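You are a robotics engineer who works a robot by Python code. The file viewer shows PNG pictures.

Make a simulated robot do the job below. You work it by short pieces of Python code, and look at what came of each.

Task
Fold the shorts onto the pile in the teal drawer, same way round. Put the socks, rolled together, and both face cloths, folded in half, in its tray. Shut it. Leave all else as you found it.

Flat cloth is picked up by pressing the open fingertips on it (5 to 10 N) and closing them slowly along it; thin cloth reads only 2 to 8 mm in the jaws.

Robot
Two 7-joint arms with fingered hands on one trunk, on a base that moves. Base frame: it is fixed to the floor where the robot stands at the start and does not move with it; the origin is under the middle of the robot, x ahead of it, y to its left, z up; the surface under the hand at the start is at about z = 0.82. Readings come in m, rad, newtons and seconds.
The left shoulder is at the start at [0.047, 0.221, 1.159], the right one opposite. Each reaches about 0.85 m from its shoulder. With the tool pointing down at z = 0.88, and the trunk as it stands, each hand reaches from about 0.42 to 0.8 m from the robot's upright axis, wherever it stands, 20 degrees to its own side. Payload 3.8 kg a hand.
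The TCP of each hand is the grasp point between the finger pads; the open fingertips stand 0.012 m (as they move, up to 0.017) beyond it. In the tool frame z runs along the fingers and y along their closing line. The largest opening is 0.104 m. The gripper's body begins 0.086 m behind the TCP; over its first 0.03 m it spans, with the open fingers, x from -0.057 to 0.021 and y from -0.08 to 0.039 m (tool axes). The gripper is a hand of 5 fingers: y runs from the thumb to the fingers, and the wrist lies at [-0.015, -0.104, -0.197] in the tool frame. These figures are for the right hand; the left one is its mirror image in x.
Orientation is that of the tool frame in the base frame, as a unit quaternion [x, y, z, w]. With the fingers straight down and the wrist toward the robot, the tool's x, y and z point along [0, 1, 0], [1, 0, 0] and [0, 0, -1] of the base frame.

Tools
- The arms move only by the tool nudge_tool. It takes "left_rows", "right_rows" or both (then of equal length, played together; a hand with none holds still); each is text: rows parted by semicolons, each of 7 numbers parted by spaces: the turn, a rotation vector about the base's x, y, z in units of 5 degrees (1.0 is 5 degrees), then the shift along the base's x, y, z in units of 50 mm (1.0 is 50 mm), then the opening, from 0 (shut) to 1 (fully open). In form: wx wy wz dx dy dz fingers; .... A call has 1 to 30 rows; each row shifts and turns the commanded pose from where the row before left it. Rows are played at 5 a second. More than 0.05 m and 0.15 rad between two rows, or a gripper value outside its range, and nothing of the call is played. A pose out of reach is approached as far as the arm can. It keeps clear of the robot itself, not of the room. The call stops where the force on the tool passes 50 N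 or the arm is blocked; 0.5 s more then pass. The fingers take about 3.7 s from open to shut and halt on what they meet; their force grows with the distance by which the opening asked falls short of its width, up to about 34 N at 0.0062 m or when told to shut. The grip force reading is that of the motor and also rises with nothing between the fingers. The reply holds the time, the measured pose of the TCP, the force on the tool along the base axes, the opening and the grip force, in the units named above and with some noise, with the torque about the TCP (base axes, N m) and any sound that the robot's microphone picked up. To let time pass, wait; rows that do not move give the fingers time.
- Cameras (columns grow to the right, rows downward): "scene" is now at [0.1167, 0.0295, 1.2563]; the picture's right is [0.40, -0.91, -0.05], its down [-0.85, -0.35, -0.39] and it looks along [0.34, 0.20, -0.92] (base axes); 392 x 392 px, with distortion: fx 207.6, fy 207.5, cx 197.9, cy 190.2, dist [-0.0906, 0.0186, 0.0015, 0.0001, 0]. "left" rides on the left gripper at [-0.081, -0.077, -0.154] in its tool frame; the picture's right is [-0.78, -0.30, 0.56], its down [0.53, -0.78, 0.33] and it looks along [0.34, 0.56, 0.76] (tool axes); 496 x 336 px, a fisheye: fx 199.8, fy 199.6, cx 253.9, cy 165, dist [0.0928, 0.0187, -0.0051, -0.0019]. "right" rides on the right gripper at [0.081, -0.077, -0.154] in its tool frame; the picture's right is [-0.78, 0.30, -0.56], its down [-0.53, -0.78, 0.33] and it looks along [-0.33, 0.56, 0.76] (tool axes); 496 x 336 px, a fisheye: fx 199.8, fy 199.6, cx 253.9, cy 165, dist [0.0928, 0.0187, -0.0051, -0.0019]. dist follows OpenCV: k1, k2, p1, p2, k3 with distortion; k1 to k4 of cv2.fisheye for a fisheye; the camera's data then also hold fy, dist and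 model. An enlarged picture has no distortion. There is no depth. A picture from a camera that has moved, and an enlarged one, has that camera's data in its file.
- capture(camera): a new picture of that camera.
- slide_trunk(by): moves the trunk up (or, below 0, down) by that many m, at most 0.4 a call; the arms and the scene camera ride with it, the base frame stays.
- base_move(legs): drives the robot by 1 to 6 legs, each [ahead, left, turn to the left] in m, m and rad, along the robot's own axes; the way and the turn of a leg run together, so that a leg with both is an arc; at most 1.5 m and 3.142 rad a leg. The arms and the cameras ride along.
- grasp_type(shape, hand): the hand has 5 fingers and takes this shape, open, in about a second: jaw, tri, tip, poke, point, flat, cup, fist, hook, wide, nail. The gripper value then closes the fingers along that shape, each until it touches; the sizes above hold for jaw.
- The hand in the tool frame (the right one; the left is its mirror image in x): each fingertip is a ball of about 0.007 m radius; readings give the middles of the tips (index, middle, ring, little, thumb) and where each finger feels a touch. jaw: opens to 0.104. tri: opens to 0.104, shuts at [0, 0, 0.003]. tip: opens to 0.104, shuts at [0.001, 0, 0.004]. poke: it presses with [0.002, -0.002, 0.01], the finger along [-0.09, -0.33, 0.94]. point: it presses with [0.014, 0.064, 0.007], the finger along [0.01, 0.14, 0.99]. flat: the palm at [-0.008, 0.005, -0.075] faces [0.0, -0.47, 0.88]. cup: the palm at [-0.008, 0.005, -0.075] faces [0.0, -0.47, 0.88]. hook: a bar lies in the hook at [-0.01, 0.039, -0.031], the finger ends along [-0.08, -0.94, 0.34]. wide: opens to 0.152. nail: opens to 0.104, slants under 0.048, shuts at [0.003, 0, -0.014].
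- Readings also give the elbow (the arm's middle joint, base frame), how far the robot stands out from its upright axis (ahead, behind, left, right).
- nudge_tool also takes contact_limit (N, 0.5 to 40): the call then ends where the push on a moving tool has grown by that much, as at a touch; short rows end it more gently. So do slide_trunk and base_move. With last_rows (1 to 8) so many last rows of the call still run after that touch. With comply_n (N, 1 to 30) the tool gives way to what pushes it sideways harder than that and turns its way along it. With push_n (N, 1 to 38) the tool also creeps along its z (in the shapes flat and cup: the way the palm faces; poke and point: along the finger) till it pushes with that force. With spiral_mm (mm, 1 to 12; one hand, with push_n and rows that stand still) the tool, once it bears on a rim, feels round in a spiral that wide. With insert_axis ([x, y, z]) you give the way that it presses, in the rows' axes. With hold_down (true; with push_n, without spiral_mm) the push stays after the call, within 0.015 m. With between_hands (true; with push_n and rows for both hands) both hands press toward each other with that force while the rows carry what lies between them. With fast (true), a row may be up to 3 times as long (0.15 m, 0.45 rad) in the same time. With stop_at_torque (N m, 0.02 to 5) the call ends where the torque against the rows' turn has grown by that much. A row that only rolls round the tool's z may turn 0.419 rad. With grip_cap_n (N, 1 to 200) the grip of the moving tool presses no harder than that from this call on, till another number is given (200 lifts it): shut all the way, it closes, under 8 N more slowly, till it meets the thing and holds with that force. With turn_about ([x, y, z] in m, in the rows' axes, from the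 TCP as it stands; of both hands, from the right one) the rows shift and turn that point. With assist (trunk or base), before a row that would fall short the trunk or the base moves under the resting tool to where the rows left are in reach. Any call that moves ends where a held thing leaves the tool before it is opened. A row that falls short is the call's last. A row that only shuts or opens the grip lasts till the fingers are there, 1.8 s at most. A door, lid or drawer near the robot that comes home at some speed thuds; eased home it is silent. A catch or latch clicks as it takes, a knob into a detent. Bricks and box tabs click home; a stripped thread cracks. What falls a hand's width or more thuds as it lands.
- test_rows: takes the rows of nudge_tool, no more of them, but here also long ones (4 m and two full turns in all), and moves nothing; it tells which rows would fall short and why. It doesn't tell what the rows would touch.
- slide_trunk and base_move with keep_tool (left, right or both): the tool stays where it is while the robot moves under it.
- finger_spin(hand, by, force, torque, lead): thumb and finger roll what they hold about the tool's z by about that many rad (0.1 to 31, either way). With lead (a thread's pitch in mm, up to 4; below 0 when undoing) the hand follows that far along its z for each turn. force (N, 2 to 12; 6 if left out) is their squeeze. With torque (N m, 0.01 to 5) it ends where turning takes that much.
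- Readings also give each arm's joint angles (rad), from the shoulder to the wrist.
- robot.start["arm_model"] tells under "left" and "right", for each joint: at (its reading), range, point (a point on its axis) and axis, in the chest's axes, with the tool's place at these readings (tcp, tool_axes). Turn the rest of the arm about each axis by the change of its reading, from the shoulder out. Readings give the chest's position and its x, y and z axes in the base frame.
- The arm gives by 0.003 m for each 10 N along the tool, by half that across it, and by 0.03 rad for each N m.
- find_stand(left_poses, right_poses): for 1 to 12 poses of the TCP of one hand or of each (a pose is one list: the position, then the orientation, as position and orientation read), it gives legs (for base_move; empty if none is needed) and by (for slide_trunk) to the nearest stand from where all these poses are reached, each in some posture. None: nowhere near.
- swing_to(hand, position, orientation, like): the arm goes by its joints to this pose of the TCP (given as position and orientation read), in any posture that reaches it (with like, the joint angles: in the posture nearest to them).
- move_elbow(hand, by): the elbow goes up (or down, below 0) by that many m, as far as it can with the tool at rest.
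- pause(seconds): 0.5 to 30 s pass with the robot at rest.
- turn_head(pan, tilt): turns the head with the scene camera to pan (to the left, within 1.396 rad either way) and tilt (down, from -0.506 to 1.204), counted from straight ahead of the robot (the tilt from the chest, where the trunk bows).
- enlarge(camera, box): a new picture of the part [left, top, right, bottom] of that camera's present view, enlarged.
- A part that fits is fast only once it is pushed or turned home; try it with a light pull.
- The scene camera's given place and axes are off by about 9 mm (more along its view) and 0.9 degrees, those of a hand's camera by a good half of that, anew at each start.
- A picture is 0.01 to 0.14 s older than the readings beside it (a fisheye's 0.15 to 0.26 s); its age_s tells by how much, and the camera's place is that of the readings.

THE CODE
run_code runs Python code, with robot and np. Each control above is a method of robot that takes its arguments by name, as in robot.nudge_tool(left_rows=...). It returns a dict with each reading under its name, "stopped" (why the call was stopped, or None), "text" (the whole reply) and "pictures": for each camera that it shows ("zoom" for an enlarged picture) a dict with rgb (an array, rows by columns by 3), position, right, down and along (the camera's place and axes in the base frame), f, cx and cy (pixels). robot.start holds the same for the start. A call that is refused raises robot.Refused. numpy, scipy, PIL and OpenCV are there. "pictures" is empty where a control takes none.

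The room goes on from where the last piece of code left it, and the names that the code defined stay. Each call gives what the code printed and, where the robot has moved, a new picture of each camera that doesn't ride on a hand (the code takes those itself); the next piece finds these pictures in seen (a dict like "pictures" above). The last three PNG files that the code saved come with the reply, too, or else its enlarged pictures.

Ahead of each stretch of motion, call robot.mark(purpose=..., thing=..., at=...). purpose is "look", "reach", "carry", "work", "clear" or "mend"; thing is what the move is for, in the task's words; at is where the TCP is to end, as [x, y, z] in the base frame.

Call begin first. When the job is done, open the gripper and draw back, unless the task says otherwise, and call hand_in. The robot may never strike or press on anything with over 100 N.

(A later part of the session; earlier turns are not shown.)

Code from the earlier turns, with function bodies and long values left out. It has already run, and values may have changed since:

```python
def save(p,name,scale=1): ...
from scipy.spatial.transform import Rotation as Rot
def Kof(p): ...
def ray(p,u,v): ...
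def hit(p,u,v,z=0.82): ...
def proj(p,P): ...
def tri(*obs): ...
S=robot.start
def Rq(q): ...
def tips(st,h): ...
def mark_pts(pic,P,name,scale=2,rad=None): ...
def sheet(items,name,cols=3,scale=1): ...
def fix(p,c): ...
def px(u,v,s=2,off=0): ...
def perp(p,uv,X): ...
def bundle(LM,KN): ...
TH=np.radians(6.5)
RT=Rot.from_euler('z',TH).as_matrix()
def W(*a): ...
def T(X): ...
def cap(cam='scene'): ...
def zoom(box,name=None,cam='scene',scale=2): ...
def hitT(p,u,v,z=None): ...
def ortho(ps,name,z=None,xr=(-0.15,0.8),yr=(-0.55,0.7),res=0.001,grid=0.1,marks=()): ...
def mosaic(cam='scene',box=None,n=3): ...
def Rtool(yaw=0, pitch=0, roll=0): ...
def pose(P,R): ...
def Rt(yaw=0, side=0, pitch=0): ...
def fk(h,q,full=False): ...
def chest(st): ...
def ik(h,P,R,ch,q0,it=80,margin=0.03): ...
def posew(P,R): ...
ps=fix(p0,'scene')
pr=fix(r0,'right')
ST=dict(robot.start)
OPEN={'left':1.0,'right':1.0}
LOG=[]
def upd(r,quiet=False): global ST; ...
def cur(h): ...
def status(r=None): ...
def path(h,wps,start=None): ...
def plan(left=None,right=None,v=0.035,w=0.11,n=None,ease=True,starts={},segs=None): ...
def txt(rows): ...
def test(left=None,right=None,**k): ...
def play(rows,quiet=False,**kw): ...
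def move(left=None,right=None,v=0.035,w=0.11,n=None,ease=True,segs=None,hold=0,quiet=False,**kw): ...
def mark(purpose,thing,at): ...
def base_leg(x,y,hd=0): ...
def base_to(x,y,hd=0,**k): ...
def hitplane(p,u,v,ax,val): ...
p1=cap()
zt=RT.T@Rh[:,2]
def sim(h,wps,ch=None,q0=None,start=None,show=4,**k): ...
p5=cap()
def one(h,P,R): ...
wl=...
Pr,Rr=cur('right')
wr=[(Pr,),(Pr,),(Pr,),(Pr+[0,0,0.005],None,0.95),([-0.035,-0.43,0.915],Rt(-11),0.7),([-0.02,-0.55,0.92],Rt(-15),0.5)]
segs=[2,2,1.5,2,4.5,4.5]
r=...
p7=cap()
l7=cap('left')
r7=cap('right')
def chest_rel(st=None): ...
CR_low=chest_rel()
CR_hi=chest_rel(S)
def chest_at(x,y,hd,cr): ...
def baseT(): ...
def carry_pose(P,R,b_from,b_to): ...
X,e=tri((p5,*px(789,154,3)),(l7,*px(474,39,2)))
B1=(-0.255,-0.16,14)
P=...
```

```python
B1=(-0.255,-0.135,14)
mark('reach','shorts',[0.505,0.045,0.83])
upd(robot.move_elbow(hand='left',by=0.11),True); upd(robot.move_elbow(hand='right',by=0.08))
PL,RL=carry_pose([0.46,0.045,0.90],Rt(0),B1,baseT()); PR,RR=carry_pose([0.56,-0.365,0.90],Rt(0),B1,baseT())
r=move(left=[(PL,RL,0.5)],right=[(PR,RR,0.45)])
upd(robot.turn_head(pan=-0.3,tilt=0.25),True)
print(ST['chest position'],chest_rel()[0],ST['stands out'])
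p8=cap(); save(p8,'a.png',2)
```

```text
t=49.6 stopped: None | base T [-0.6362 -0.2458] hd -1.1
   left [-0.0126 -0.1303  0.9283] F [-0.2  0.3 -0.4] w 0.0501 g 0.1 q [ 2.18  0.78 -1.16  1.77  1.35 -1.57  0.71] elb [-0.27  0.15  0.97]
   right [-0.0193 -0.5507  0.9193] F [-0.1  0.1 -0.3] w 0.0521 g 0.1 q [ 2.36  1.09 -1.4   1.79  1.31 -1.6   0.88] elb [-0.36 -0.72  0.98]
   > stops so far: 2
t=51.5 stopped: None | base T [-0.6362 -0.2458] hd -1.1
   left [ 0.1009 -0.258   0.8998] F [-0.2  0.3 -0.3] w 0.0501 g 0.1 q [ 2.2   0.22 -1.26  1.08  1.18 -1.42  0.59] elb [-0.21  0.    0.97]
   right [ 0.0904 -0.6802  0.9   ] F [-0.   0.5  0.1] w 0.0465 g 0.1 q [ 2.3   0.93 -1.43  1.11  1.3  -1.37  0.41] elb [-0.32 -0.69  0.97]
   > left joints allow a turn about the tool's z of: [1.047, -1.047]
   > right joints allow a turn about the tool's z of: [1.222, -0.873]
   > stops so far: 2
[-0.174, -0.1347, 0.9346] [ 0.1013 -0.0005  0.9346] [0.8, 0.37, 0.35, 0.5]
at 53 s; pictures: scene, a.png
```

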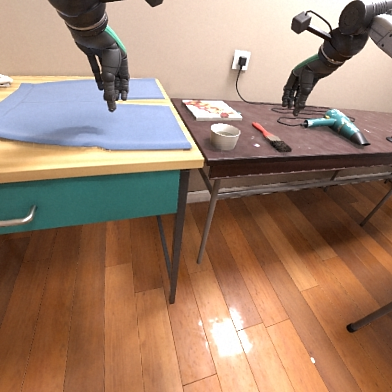

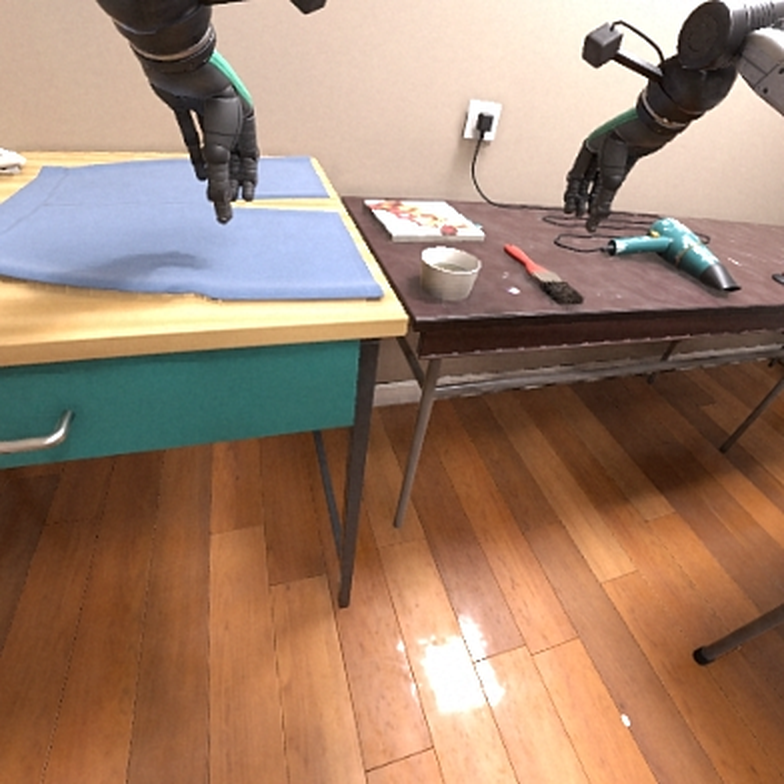

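```python
def in_chest(p,ch):
    q=dict(p); cp,cR=ch; q['position']=cR.T@(p['position']-cp)
    for k in('right','down','along'): q[k]=cR.T@p[k]
    return q
stp1=[s for s in LOG if abs(s['time_s']-16)<0.8][0]
a=in_chest(ps,chest(S)); b=in_chest(p1,chest(stp1))
print(a['position'],b['position'])
for u,v in (((713,753),(625,942)),((771,775),(680,950)),((822,801),(737,961))):
    X,e=tri((a,*px(*u,3)),(b,*px(*v,3))); print(X,e, 'low:',CR_low[0]+CR_low[1]@X)
print('camera rel',T(p8['position'])-np.append(baseT()[:2],0))
# outline ray of the chest, in the low pose
for u,v in ((215,308),(250,315),(170,312)):
    d=ray(p7,u,v)@RT; o=T(p7['position'])-np.append(baseT()[:2],0); print([o+d*(z-o[2])/d[2] for z in(0.9,0.82,0.73)])
```

```text
[0.0897 0.0282 0.1076] [0.1088 0.0136 0.1227]
[ 0.1447  0.0122 -0.0912] [0.0014, 0.0014] low: [0.1902 0.0118 0.7912]
[ 0.1428 -0.0044 -0.0811] [0.0006, 0.0006] low: [ 0.1929 -0.0048  0.8011]
[ 0.143  -0.0218 -0.0866] [0.0006, 0.0006] low: [ 0.1906 -0.0223  0.7961]
camera rel [ 0.293  -0.0347  1.0383]
[array([0.225 , 0.0045, 0.9   ]), array([0.2032, 0.0018, 0.82  ]), array([ 0.1786, -0.0013,  0.73  ])]
[array([ 0.2239, -0.0108,  0.9   ]), array([ 0.2012, -0.0259,  0.82  ]), array([ 0.1756, -0.0429,  0.73  ])]
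[array([0.2207, 0.024 , 0.9   ]), array([0.1954, 0.0371, 0.82  ]), array([0.1669, 0.0518, 0.73  ])]
at 53 s; pictures: none, as the robot has not moved
```

```python
r=base_to(*B1)
print(ST['stands out'])
p9=cap(); l9=cap('left'); r9=cap('right'); sheet([l9,r9],'a.png',2,2)
ortho(l9,'b.png',z=0.825,xr=(0.3,0.75),yr=(-0.5,0.3)); ortho(r9,'c.png',z=0.822,xr=(0.3,0.75),yr=(-0.5,0.3))
```

```text
t=57.5 stopped: None | base T [-0.2475 -0.1366] hd 12.4
   left [0.467  0.0244 0.9008] F [-0.1  0.1 -0.3] w 0.0501 g 0.1 q [ 2.2   0.22 -1.26  1.08  1.18 -1.42  0.59] elb [0.1  0.2  0.98]
   right [ 0.5571 -0.3884  0.9003] F [-0.2 -0.1  0. ] w 0.0465 g 0.0 q [ 2.3   0.93 -1.43  1.12  1.3  -1.37  0.41] elb [ 0.16 -0.49  0.97]
   > stops so far: 2
[0.8, 0.38, 0.34, 0.5]
at 58 s; pictures: scene, a.png, b.png, c.png
```

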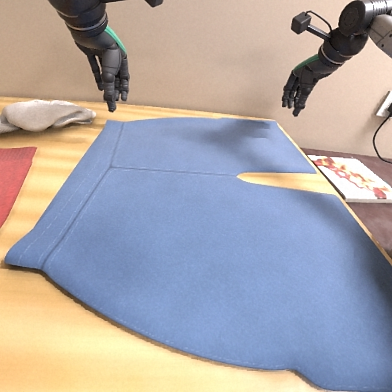

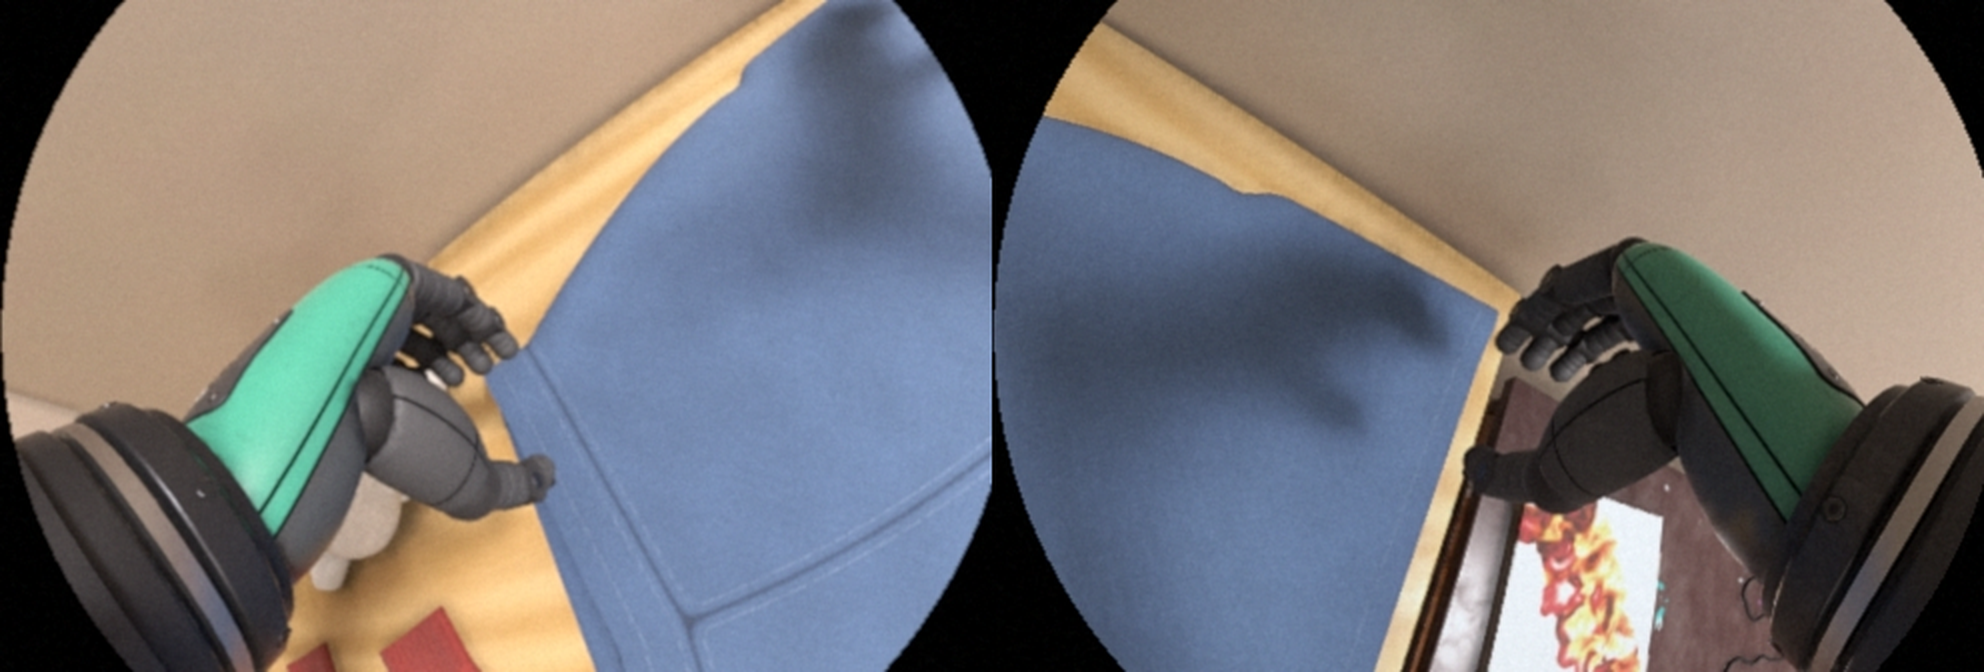

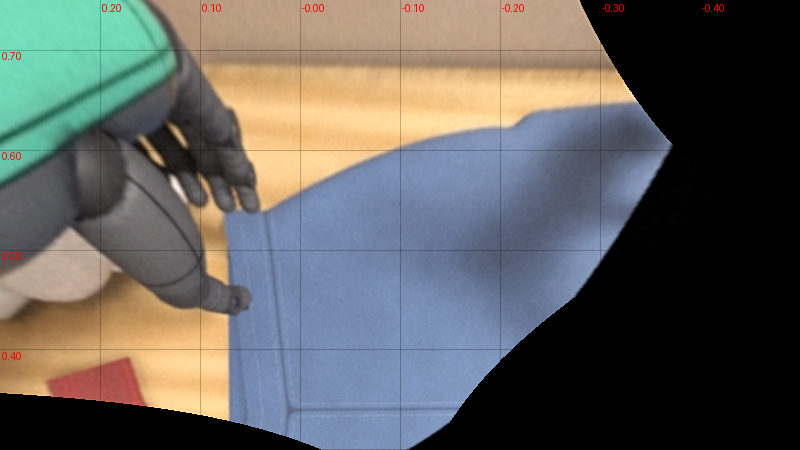

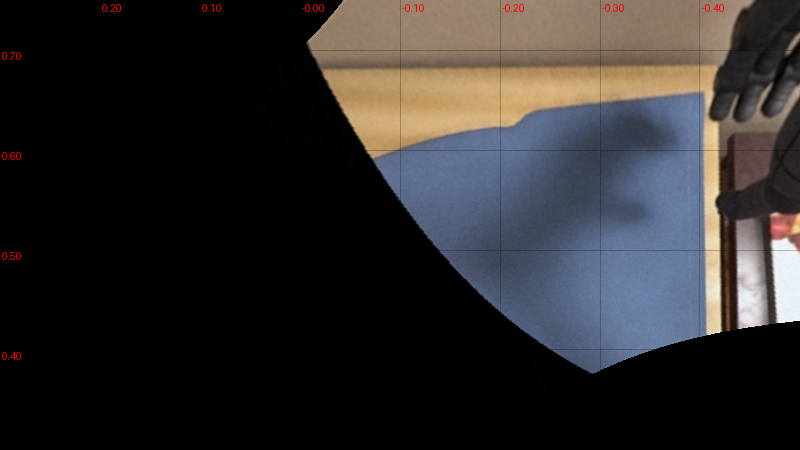

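```python
GL=np.array([0.513,0.050,0.848]); GR=np.array([0.628,-0.370,0.845])
mark('reach','shorts',GL)
wl=[(GL+[-0.008,0,0.02],Rt(0),0.5),(GL,Rt(0),0.5)]; wr=[(GR+[-0.012,0,0.02],Rt(0),0.45),(GR,Rt(0),0.45)]
t=test(left=wl,right=wr,v=0.02)
if 'every row' in t['text']:
    r=move(left=wl,right=wr,v=0.02)
    p10=zoom([60,30,330,200]); l10=cap('left'); r10=cap('right'); sheet([l10,r10],'a.png',2,2); save(p10,'b.png',3)
```

```text
7 rows: every row is in reach
left fingertips at the last pose, as now bent (base frame): [[0.866, 0.278, 0.844], [0.865, 0.295, 0.844], [0.863, 0.312, 0.848], [0.863, 0.327, 0.86], [0.8, 0.276, 0.845]]
right fingertips at the last pose, as now bent (base frame): [[1.025, -0.114, 0.842], [1.027, -0.131, 0.842], [1.029, -0.147, 0.846], [1.033, -0.163, 0.858], [0.964, -0.127, 0.843]]
t=60.0 stopped: None | base T [-0.2475 -0.1366] hd 12.4
   left [0.5133 0.0502 0.8479] F [-0.2  0.1 -0.2] w 0.0501 g 0.0 q [ 2.12  0.14 -1.27  0.84  1.14 -1.29  0.46] elb [0.12 0.18 0.95]
   right [ 0.6279 -0.3701  0.8453] F [ 0.1 -0.4 -0.5] w 0.0465 g 0.0 q [ 2.19  0.64 -1.4   0.61  1.31 -1.2   0.2 ] elb [ 0.21 -0.42  0.96]
   > left joints allow a turn about the tool's z of: [0.698, -0.698]
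   > right joints allow a turn about the tool's z of: [0.698, -0.175]
   > stops so far: 2
at 60 s; pictures: scene, a.png, b.png
```

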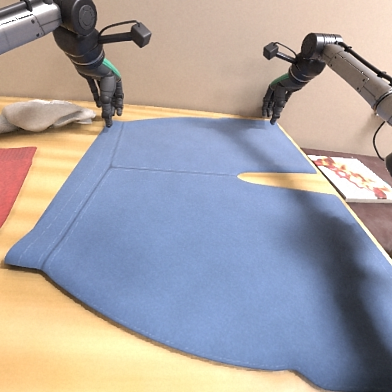

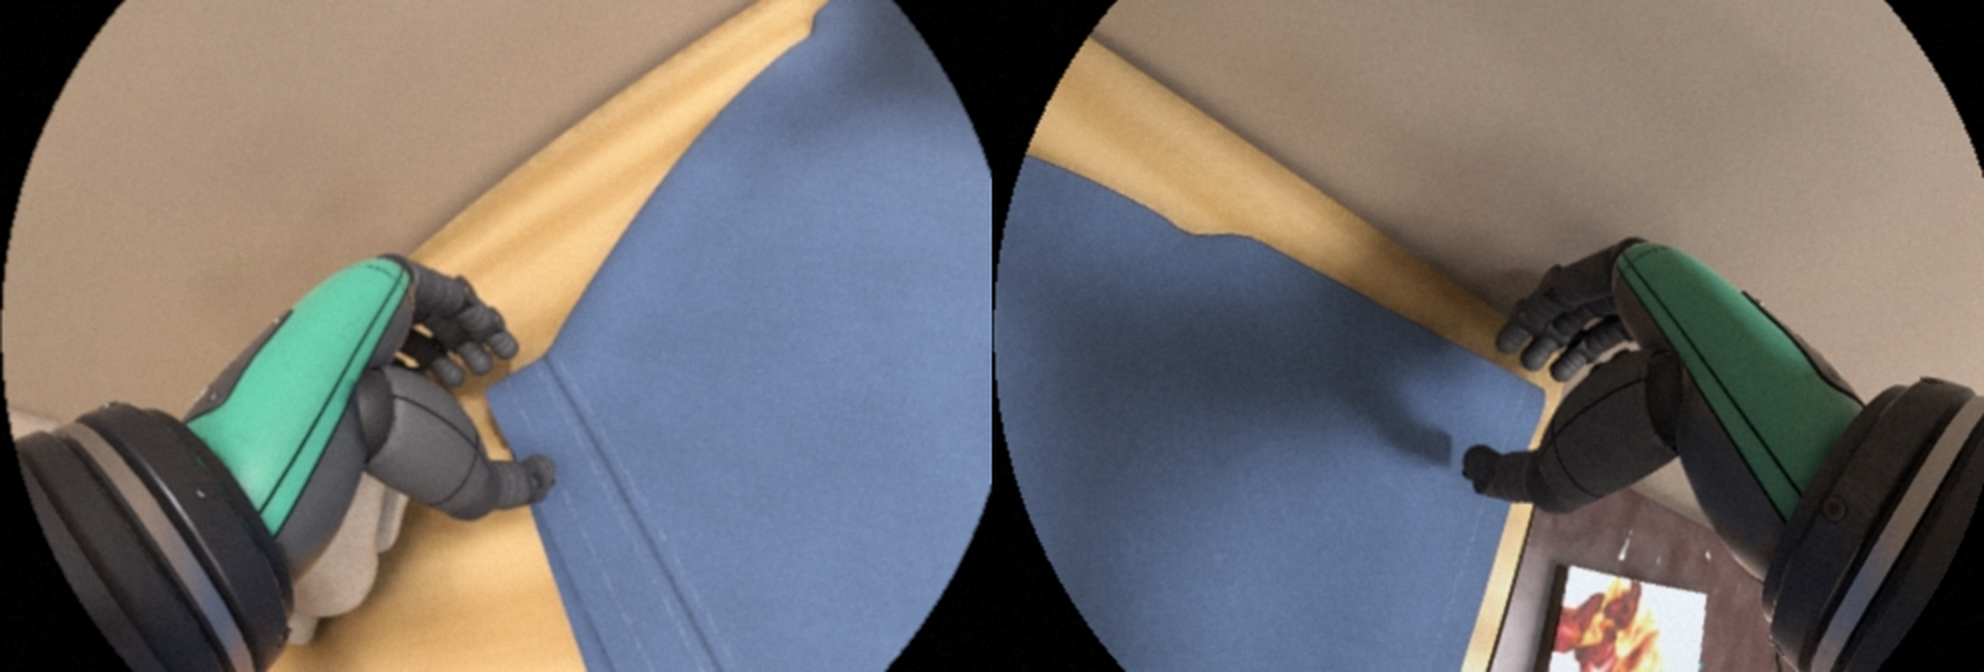

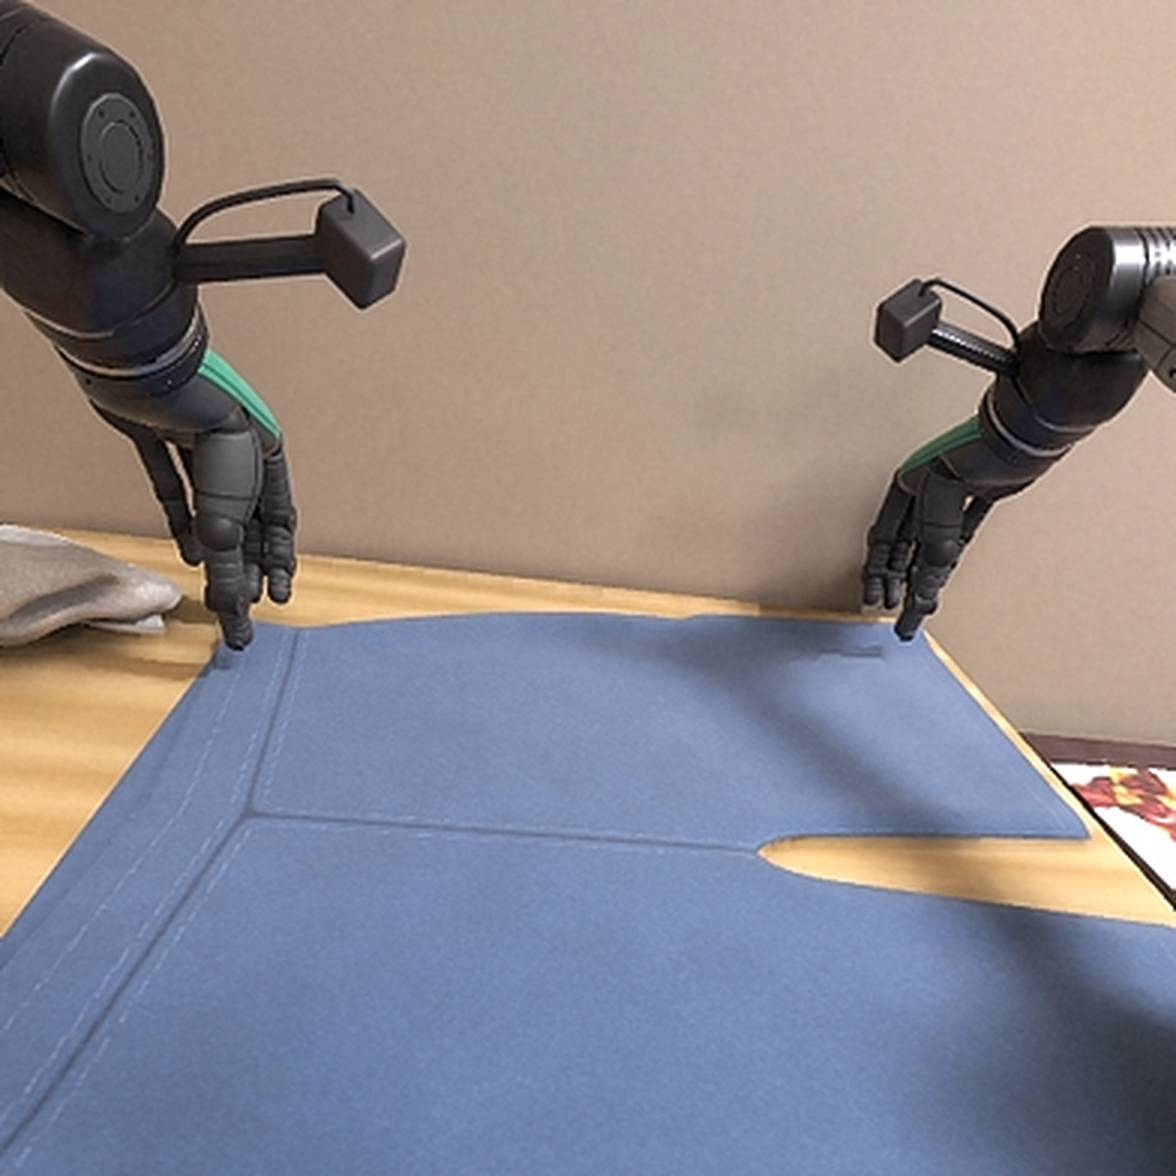

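```python
def pinch(hands,push=6,pre=6,ncl=10,hold=2,drift={},**kw):
    rows={}
    for h in hands:
        o=OPEN[h]; d=np.array(drift.get(h,[0,0,0]),float)@RT.T/0.05/ncl
        rows[h]=np.array([[0,0,0,0,0,0,o]]*pre+[[0,0,0,*d,o*(1-(i+1)/ncl)] for i in range(ncl)]+[[0,0,0,0,0,0,0]]*hold)
    return play(rows,push_n=push,**kw)
def views(name='a.png',box=None):
    l=cap('left'); r=cap('right'); sheet([l,r],name,2,2)
    p=zoom(box,'b.png',scale=3) if box else cap()
    if not box: save(p,'b.png',3)
    return p,l,r
mark('work','shorts',GL)
r=pinch(['left','right'])
p11,l11,r11=views(box=[60,30,330,200])
```

```text
t=67.9 stopped: None | base T [-0.2475 -0.1366] hd 12.4
   left [0.5123 0.0498 0.8314] F [-0.4 -1.1  6.2] w 0.0070 g 33.5 q [ 2.09  0.16 -1.27  0.88  1.11 -1.27  0.49] elb [0.11 0.19 0.94]
   right [ 0.6267 -0.3692  0.829 ] F [ 0.2 -0.   6.3] w 0.0036 g 33.8 q [ 2.15  0.67 -1.39  0.68  1.29 -1.17  0.23] elb [ 0.2  -0.43  0.95]
   > left joints allow a turn about the tool's z of: [0.698, -0.873]
   > right joints allow a turn about the tool's z of: [0.698, -0.349]
   > stops so far: 2
at 68 s; pictures: scene, a.png, b.png
```

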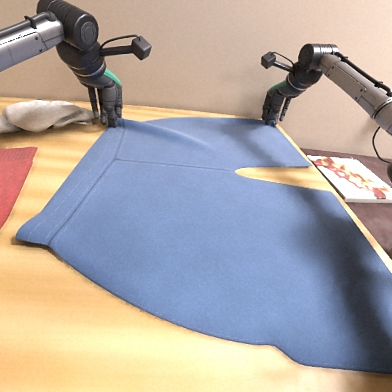

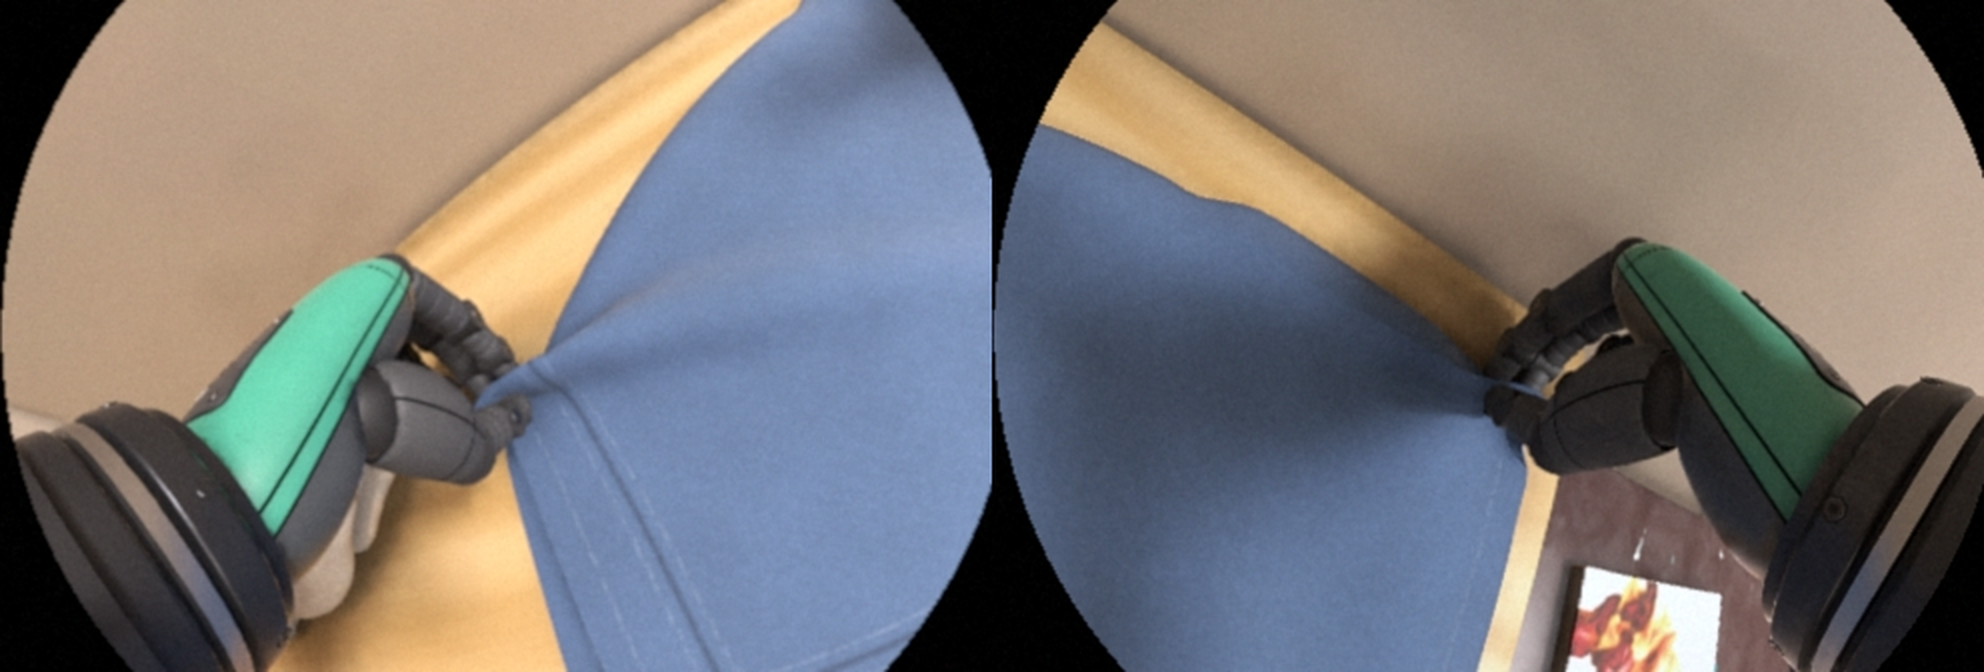

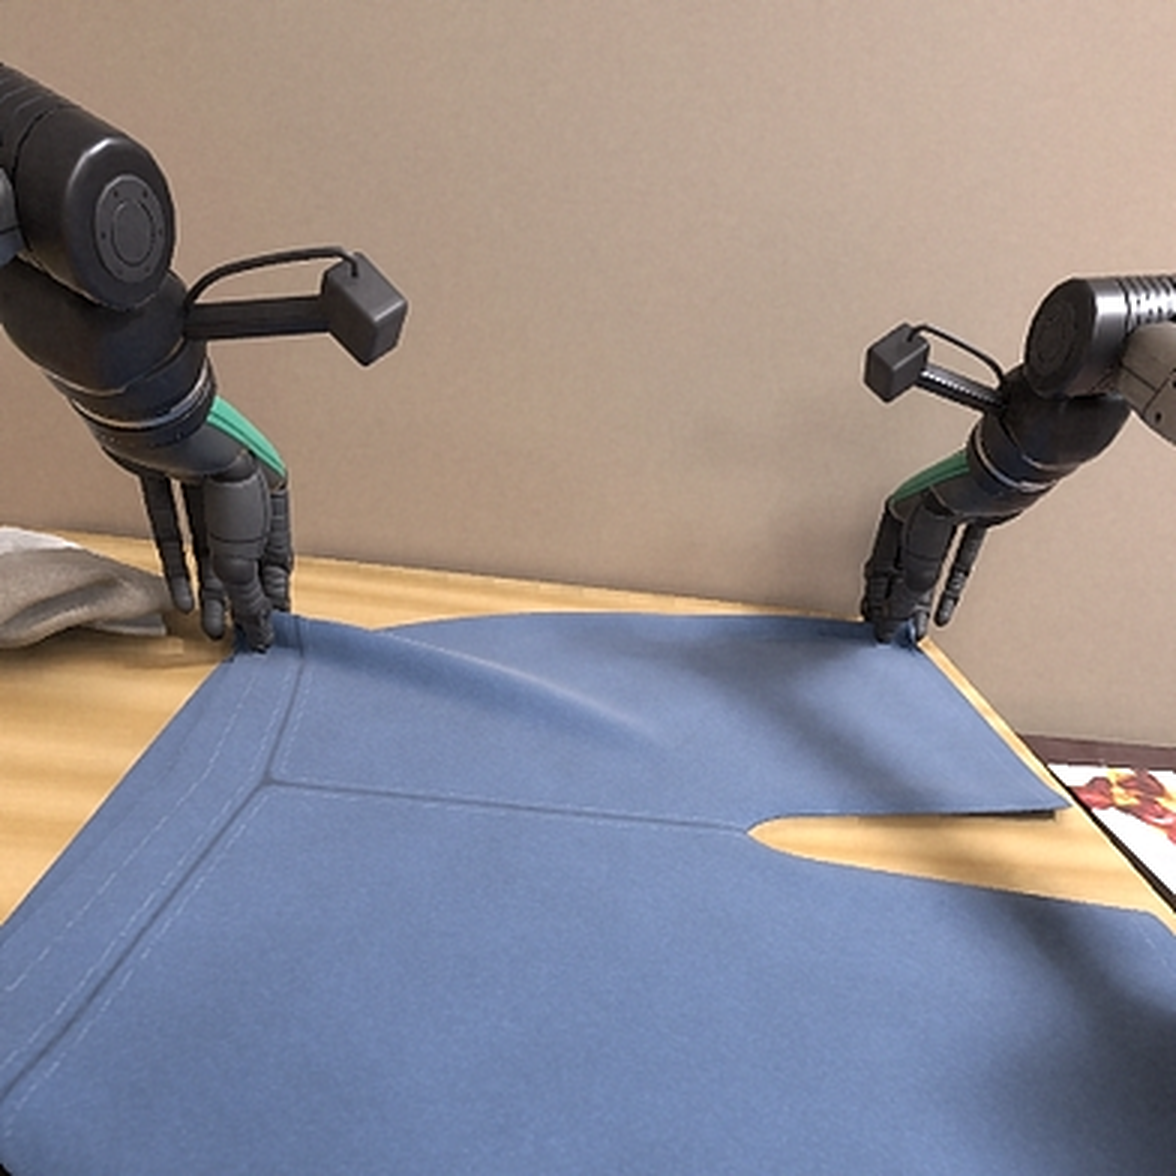

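```python
M=mosaic(box=(0,90,392,392),n=3); ortho(M,'o.png',z=0.823,xr=(-0.05,0.72),yr=(-0.5,0.25))
XC=0.366
def arc(P0,xc,s,k=0.85,z0=0.835):
    L=P0[0]-xc; return np.array([xc+L*np.cos(np.pi*s),P0[1],z0+k*L*np.sin(np.pi*s)])
AL,AR=cur('left')[0].copy(),cur('right')[0].copy()
ss=[0.08,0.2,0.32,0.44,0.56]; pp=[0,0,0,5,15]
wl=[(arc(AL,XC,s),Rt(0,0,p_)) for s,p_ in zip(ss,pp)]; wr=[(arc(AR,XC,s),Rt(0,0,p_)) for s,p_ in zip(ss,pp)]
test(left=wl,right=wr,v=0.028); sim('left',wl); sim('right',wr)
```

```text
17 rows: every row is in reach
left fingertips at the last pose, as now bent (base frame): [[0.674, 0.258, 0.952], [0.671, 0.273, 0.952], [0.663, 0.289, 0.954], [0.66, 0.303, 0.967], [0.658, 0.259, 0.952]]
right fingertips at the last pose, as now bent (base frame): [[0.698, -0.151, 1.046], [0.698, -0.169, 1.047], [0.695, -0.185, 1.048], [0.695, -0.201, 1.061], [0.685, -0.158, 1.047]]
0 [0.5123 0.0498 0.8314] e 0.000 [ 2.09  0.16 -1.27  0.88  1.11 -1.27  0.49] elb [0.11 0.19 0.94]
4 [0.4644 0.0498 0.9274] e 0.000 [ 2.22  0.24 -1.21  1.04  1.18 -1.47  0.54] elb [0.1  0.21 0.98]
8 [0.3513 0.0498 0.9572] e 0.000 [ 2.19  0.62 -1.13  1.81  1.12 -1.54  0.9 ] elb [0.04 0.3  0.97]
9 [0.3386 0.0498 0.9572] e 0.000 [ 2.18  0.66 -1.13  1.9   1.09 -1.54  0.94] elb [0.04 0.31 0.97]
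0 [ 0.6267 -0.3692  0.829 ] e 0.000 [ 2.15  0.67 -1.39  0.68  1.29 -1.17  0.23] elb [ 0.2  -0.43  0.95]
4 [ 0.5939 -0.3692  0.9426] e 0.000 [ 2.35  0.65 -1.38  0.66  1.28 -1.38  0.21] elb [ 0.19 -0.42  1.  ]
8 [ 0.4911 -0.3692  1.0293] e 0.000 [ 2.51  0.89 -1.34  1.16  1.31 -1.65  0.42] elb [ 0.15 -0.49  1.02]
12 [ 0.3586 -0.3692  1.0527] e 0.000 [ 2.59  1.25 -1.24  1.82  1.37 -1.76  0.68] elb [ 0.08 -0.57  0.99]
14 [ 0.3171 -0.3692  1.0527] e 0.000 [ 2.62  1.35 -1.19  2.    1.41 -1.77  0.75] elb [ 0.06 -0.58  0.98]
at 68 s; pictures: scene, o.png
```

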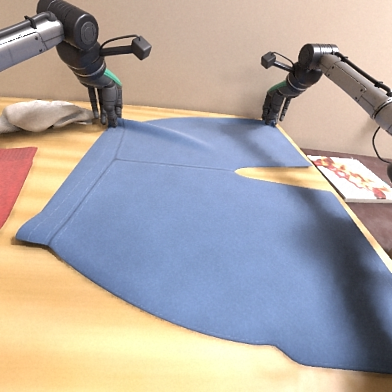

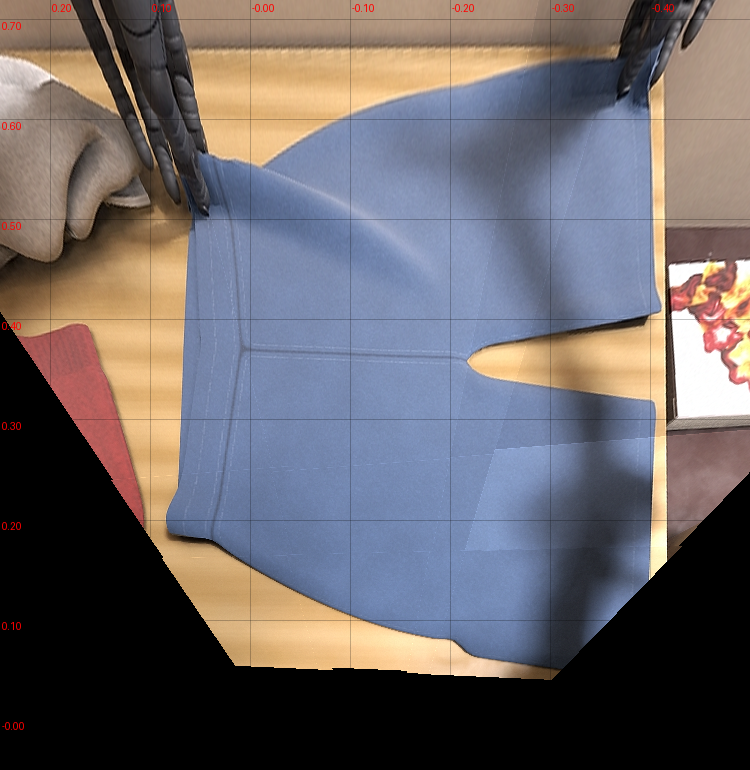

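```python
wl=[(arc(AL,0.371,s),Rt(0,0,p_)) for s,p_ in zip(ss,pp)]; wr=[(arc(AR,0.355,s),Rt(0,0,p_)) for s,p_ in zip(ss,pp)]
mark('work','shorts',wr[-1][0])
r=move(left=wl,right=wr,v=0.026)
p12,l12,r12=views()
```

```text
t=72.2 stopped: None | base T [-0.2475 -0.1366] hd 12.4
   left [0.3448 0.0494 0.9487] F [-0.4 -1.1 -0.5] w 0.0025 g 34.0 q [ 2.15  0.65 -1.12  1.89  1.07 -1.54  0.94] elb [0.04 0.31 0.96]
   right [ 0.3055 -0.3697  1.0569] F [ 0.2  0.9 -1.1] w 0.0008 g 34.1 q [ 2.61  1.35 -1.14  2.02  1.42 -1.82  0.76] elb [ 0.06 -0.58  0.98]
   > left joints allow a turn about the tool's z of: [2.443, -2.443]
   > right joints allow a turn about the tool's z of: [0.524, -1.92]
   > stops so far: 2
at 73 s; pictures: scene, a.png, b.png
```

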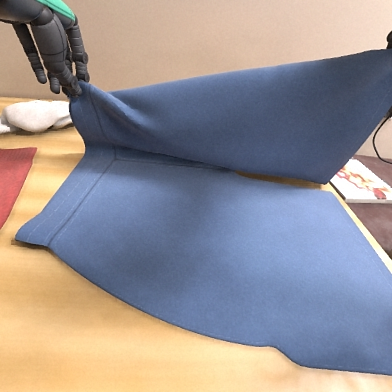

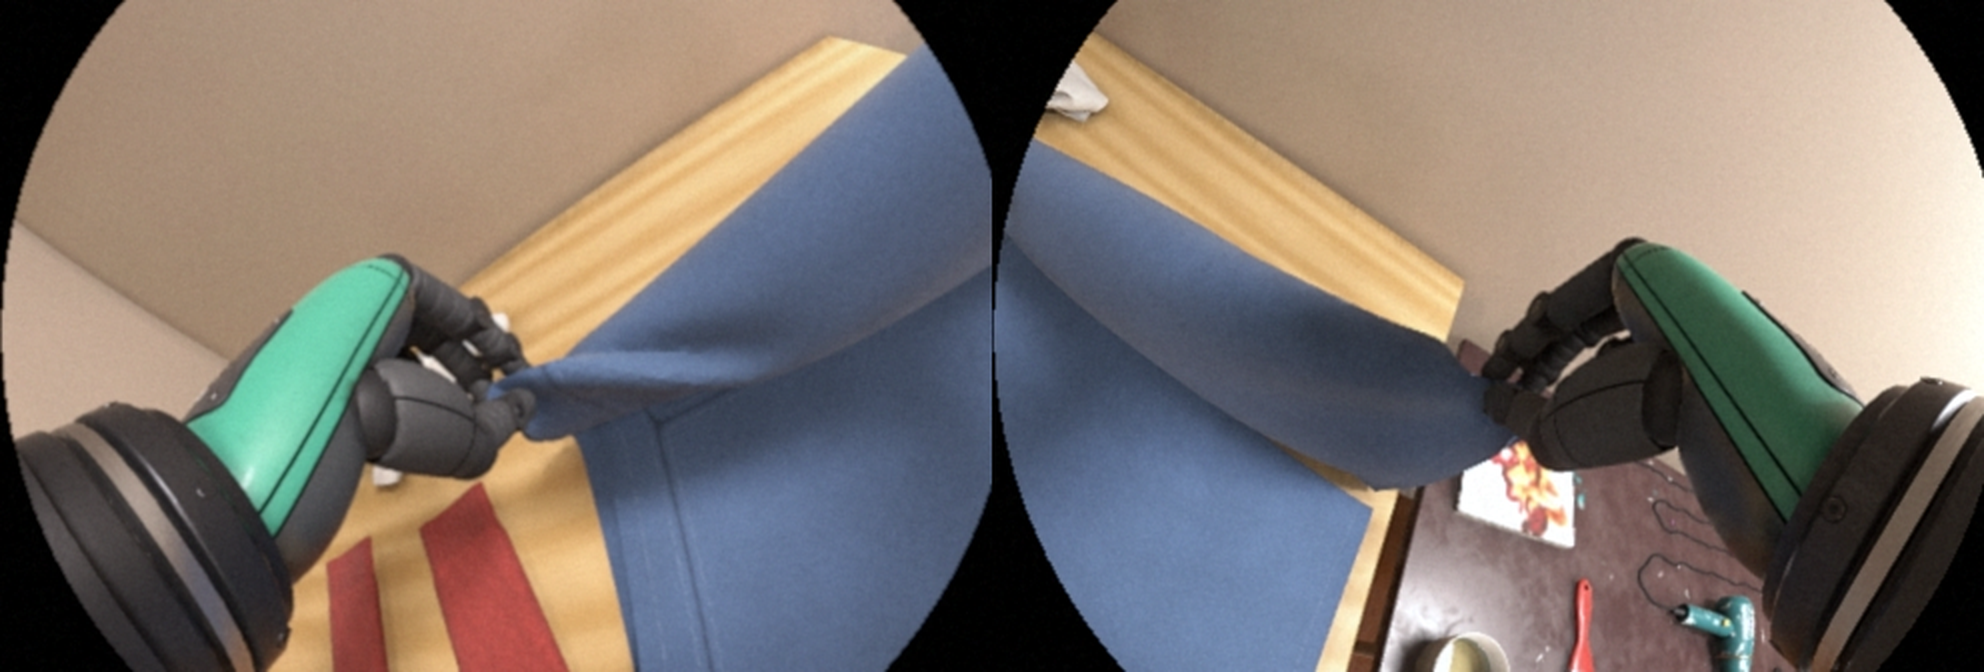

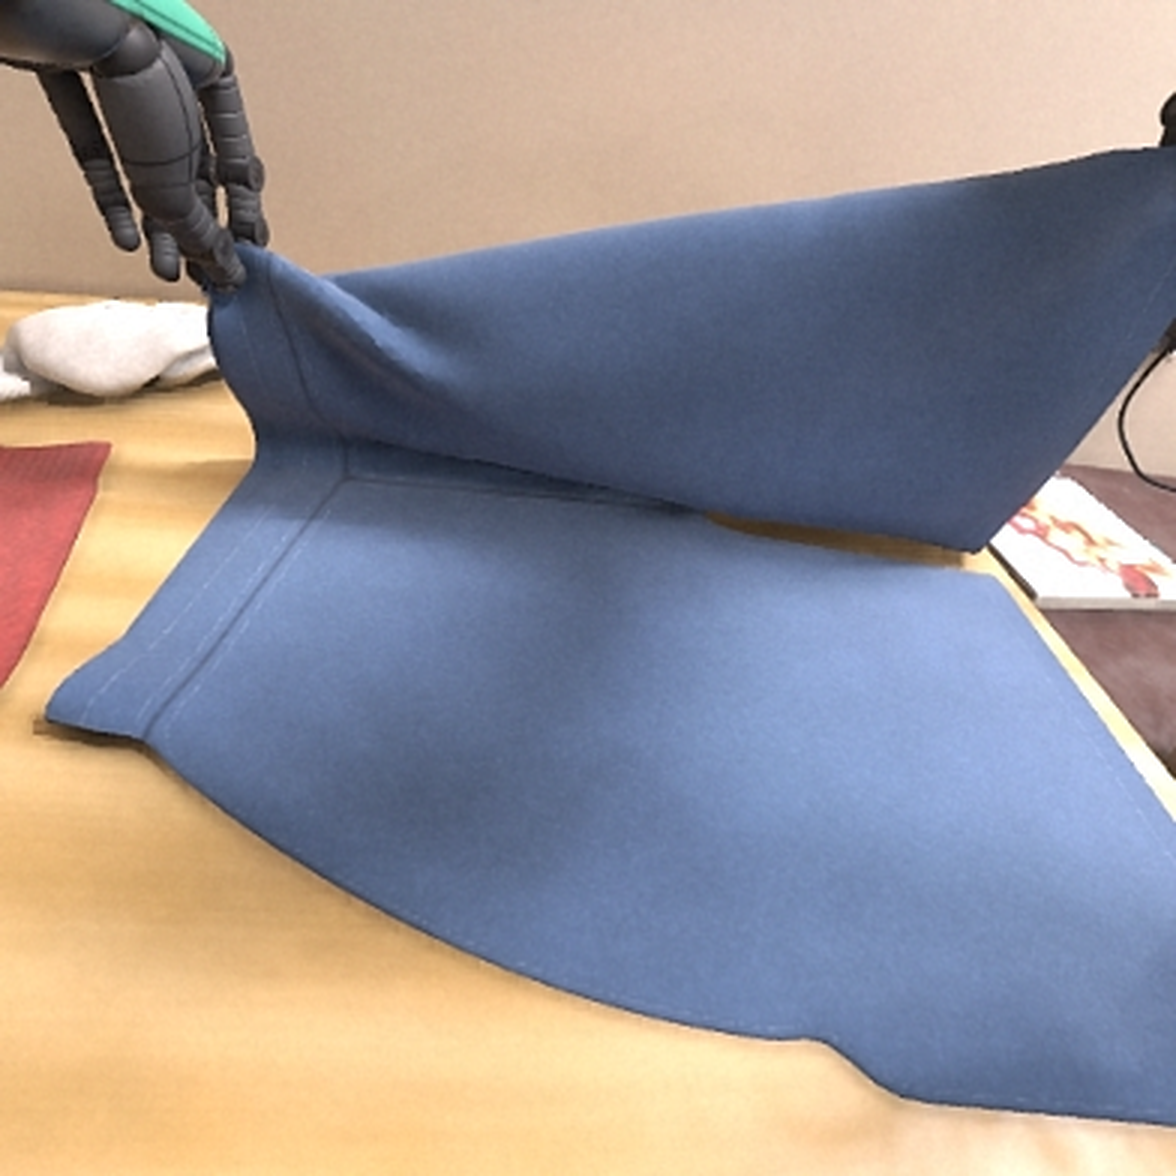

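```python
r=upd(robot.slide_trunk(by=0.2,keep_tool='both'))
if not r['stopped']:
    r=base_to(-0.385,-0.15,0,keep_tool='both')
    upd(robot.turn_head(pan=0.0,tilt=0.7),True)
print(chest_rel()[0],ST['trunk travel left (down, up)'])
p13,l13,r13=views()
M=mosaic(box=(60,60,340,280),n=3); ortho(M,'o.png',z=0.823,xr=(-0.05,0.72),yr=(-0.5,0.25))
```

```text
t=77.0 stopped: None | base T [-0.2474 -0.1366] hd 12.4
   left [0.3457 0.0493 0.9475] F [-0.1 -0.5 -0.6] w 0.0020 g 34.0 q [ 1.55  0.66 -1.51  1.73  0.68 -1.02  1.09] elb [-0.04  0.29  1.12]
   right [ 0.306  -0.3698  1.0557] F [ 0.   0.4 -1.4] w 0.0008 g 34.0 q [ 2.11  1.57 -1.76  2.26  0.97 -1.21  1.  ] elb [-0.06 -0.62  1.16]
   > stops so far: 2
t=80.8 stopped: None | base T [-0.3828 -0.1532] hd 0.3
   left [0.3481 0.0506 0.9489] F [-0.3 -0.8 -0.1] w 0.0020 g 33.9 q [ 1.56  0.65 -1.49  1.25  0.83 -0.83  0.86] elb [-0.09  0.22  1.13]
   right [ 0.309  -0.3684  1.0571] F [-0.1  1.  -1.1] w 0.0008 g 34.2 q [ 1.93  0.81 -1.72  1.48  1.07 -0.94  0.88] elb [-0.12 -0.56  1.21]
   > stops so far: 2
[0.0067 0.0004 1.1652] [-0.238, 0.219]
at 82 s; pictures: scene, a.png, b.png, o.png
```

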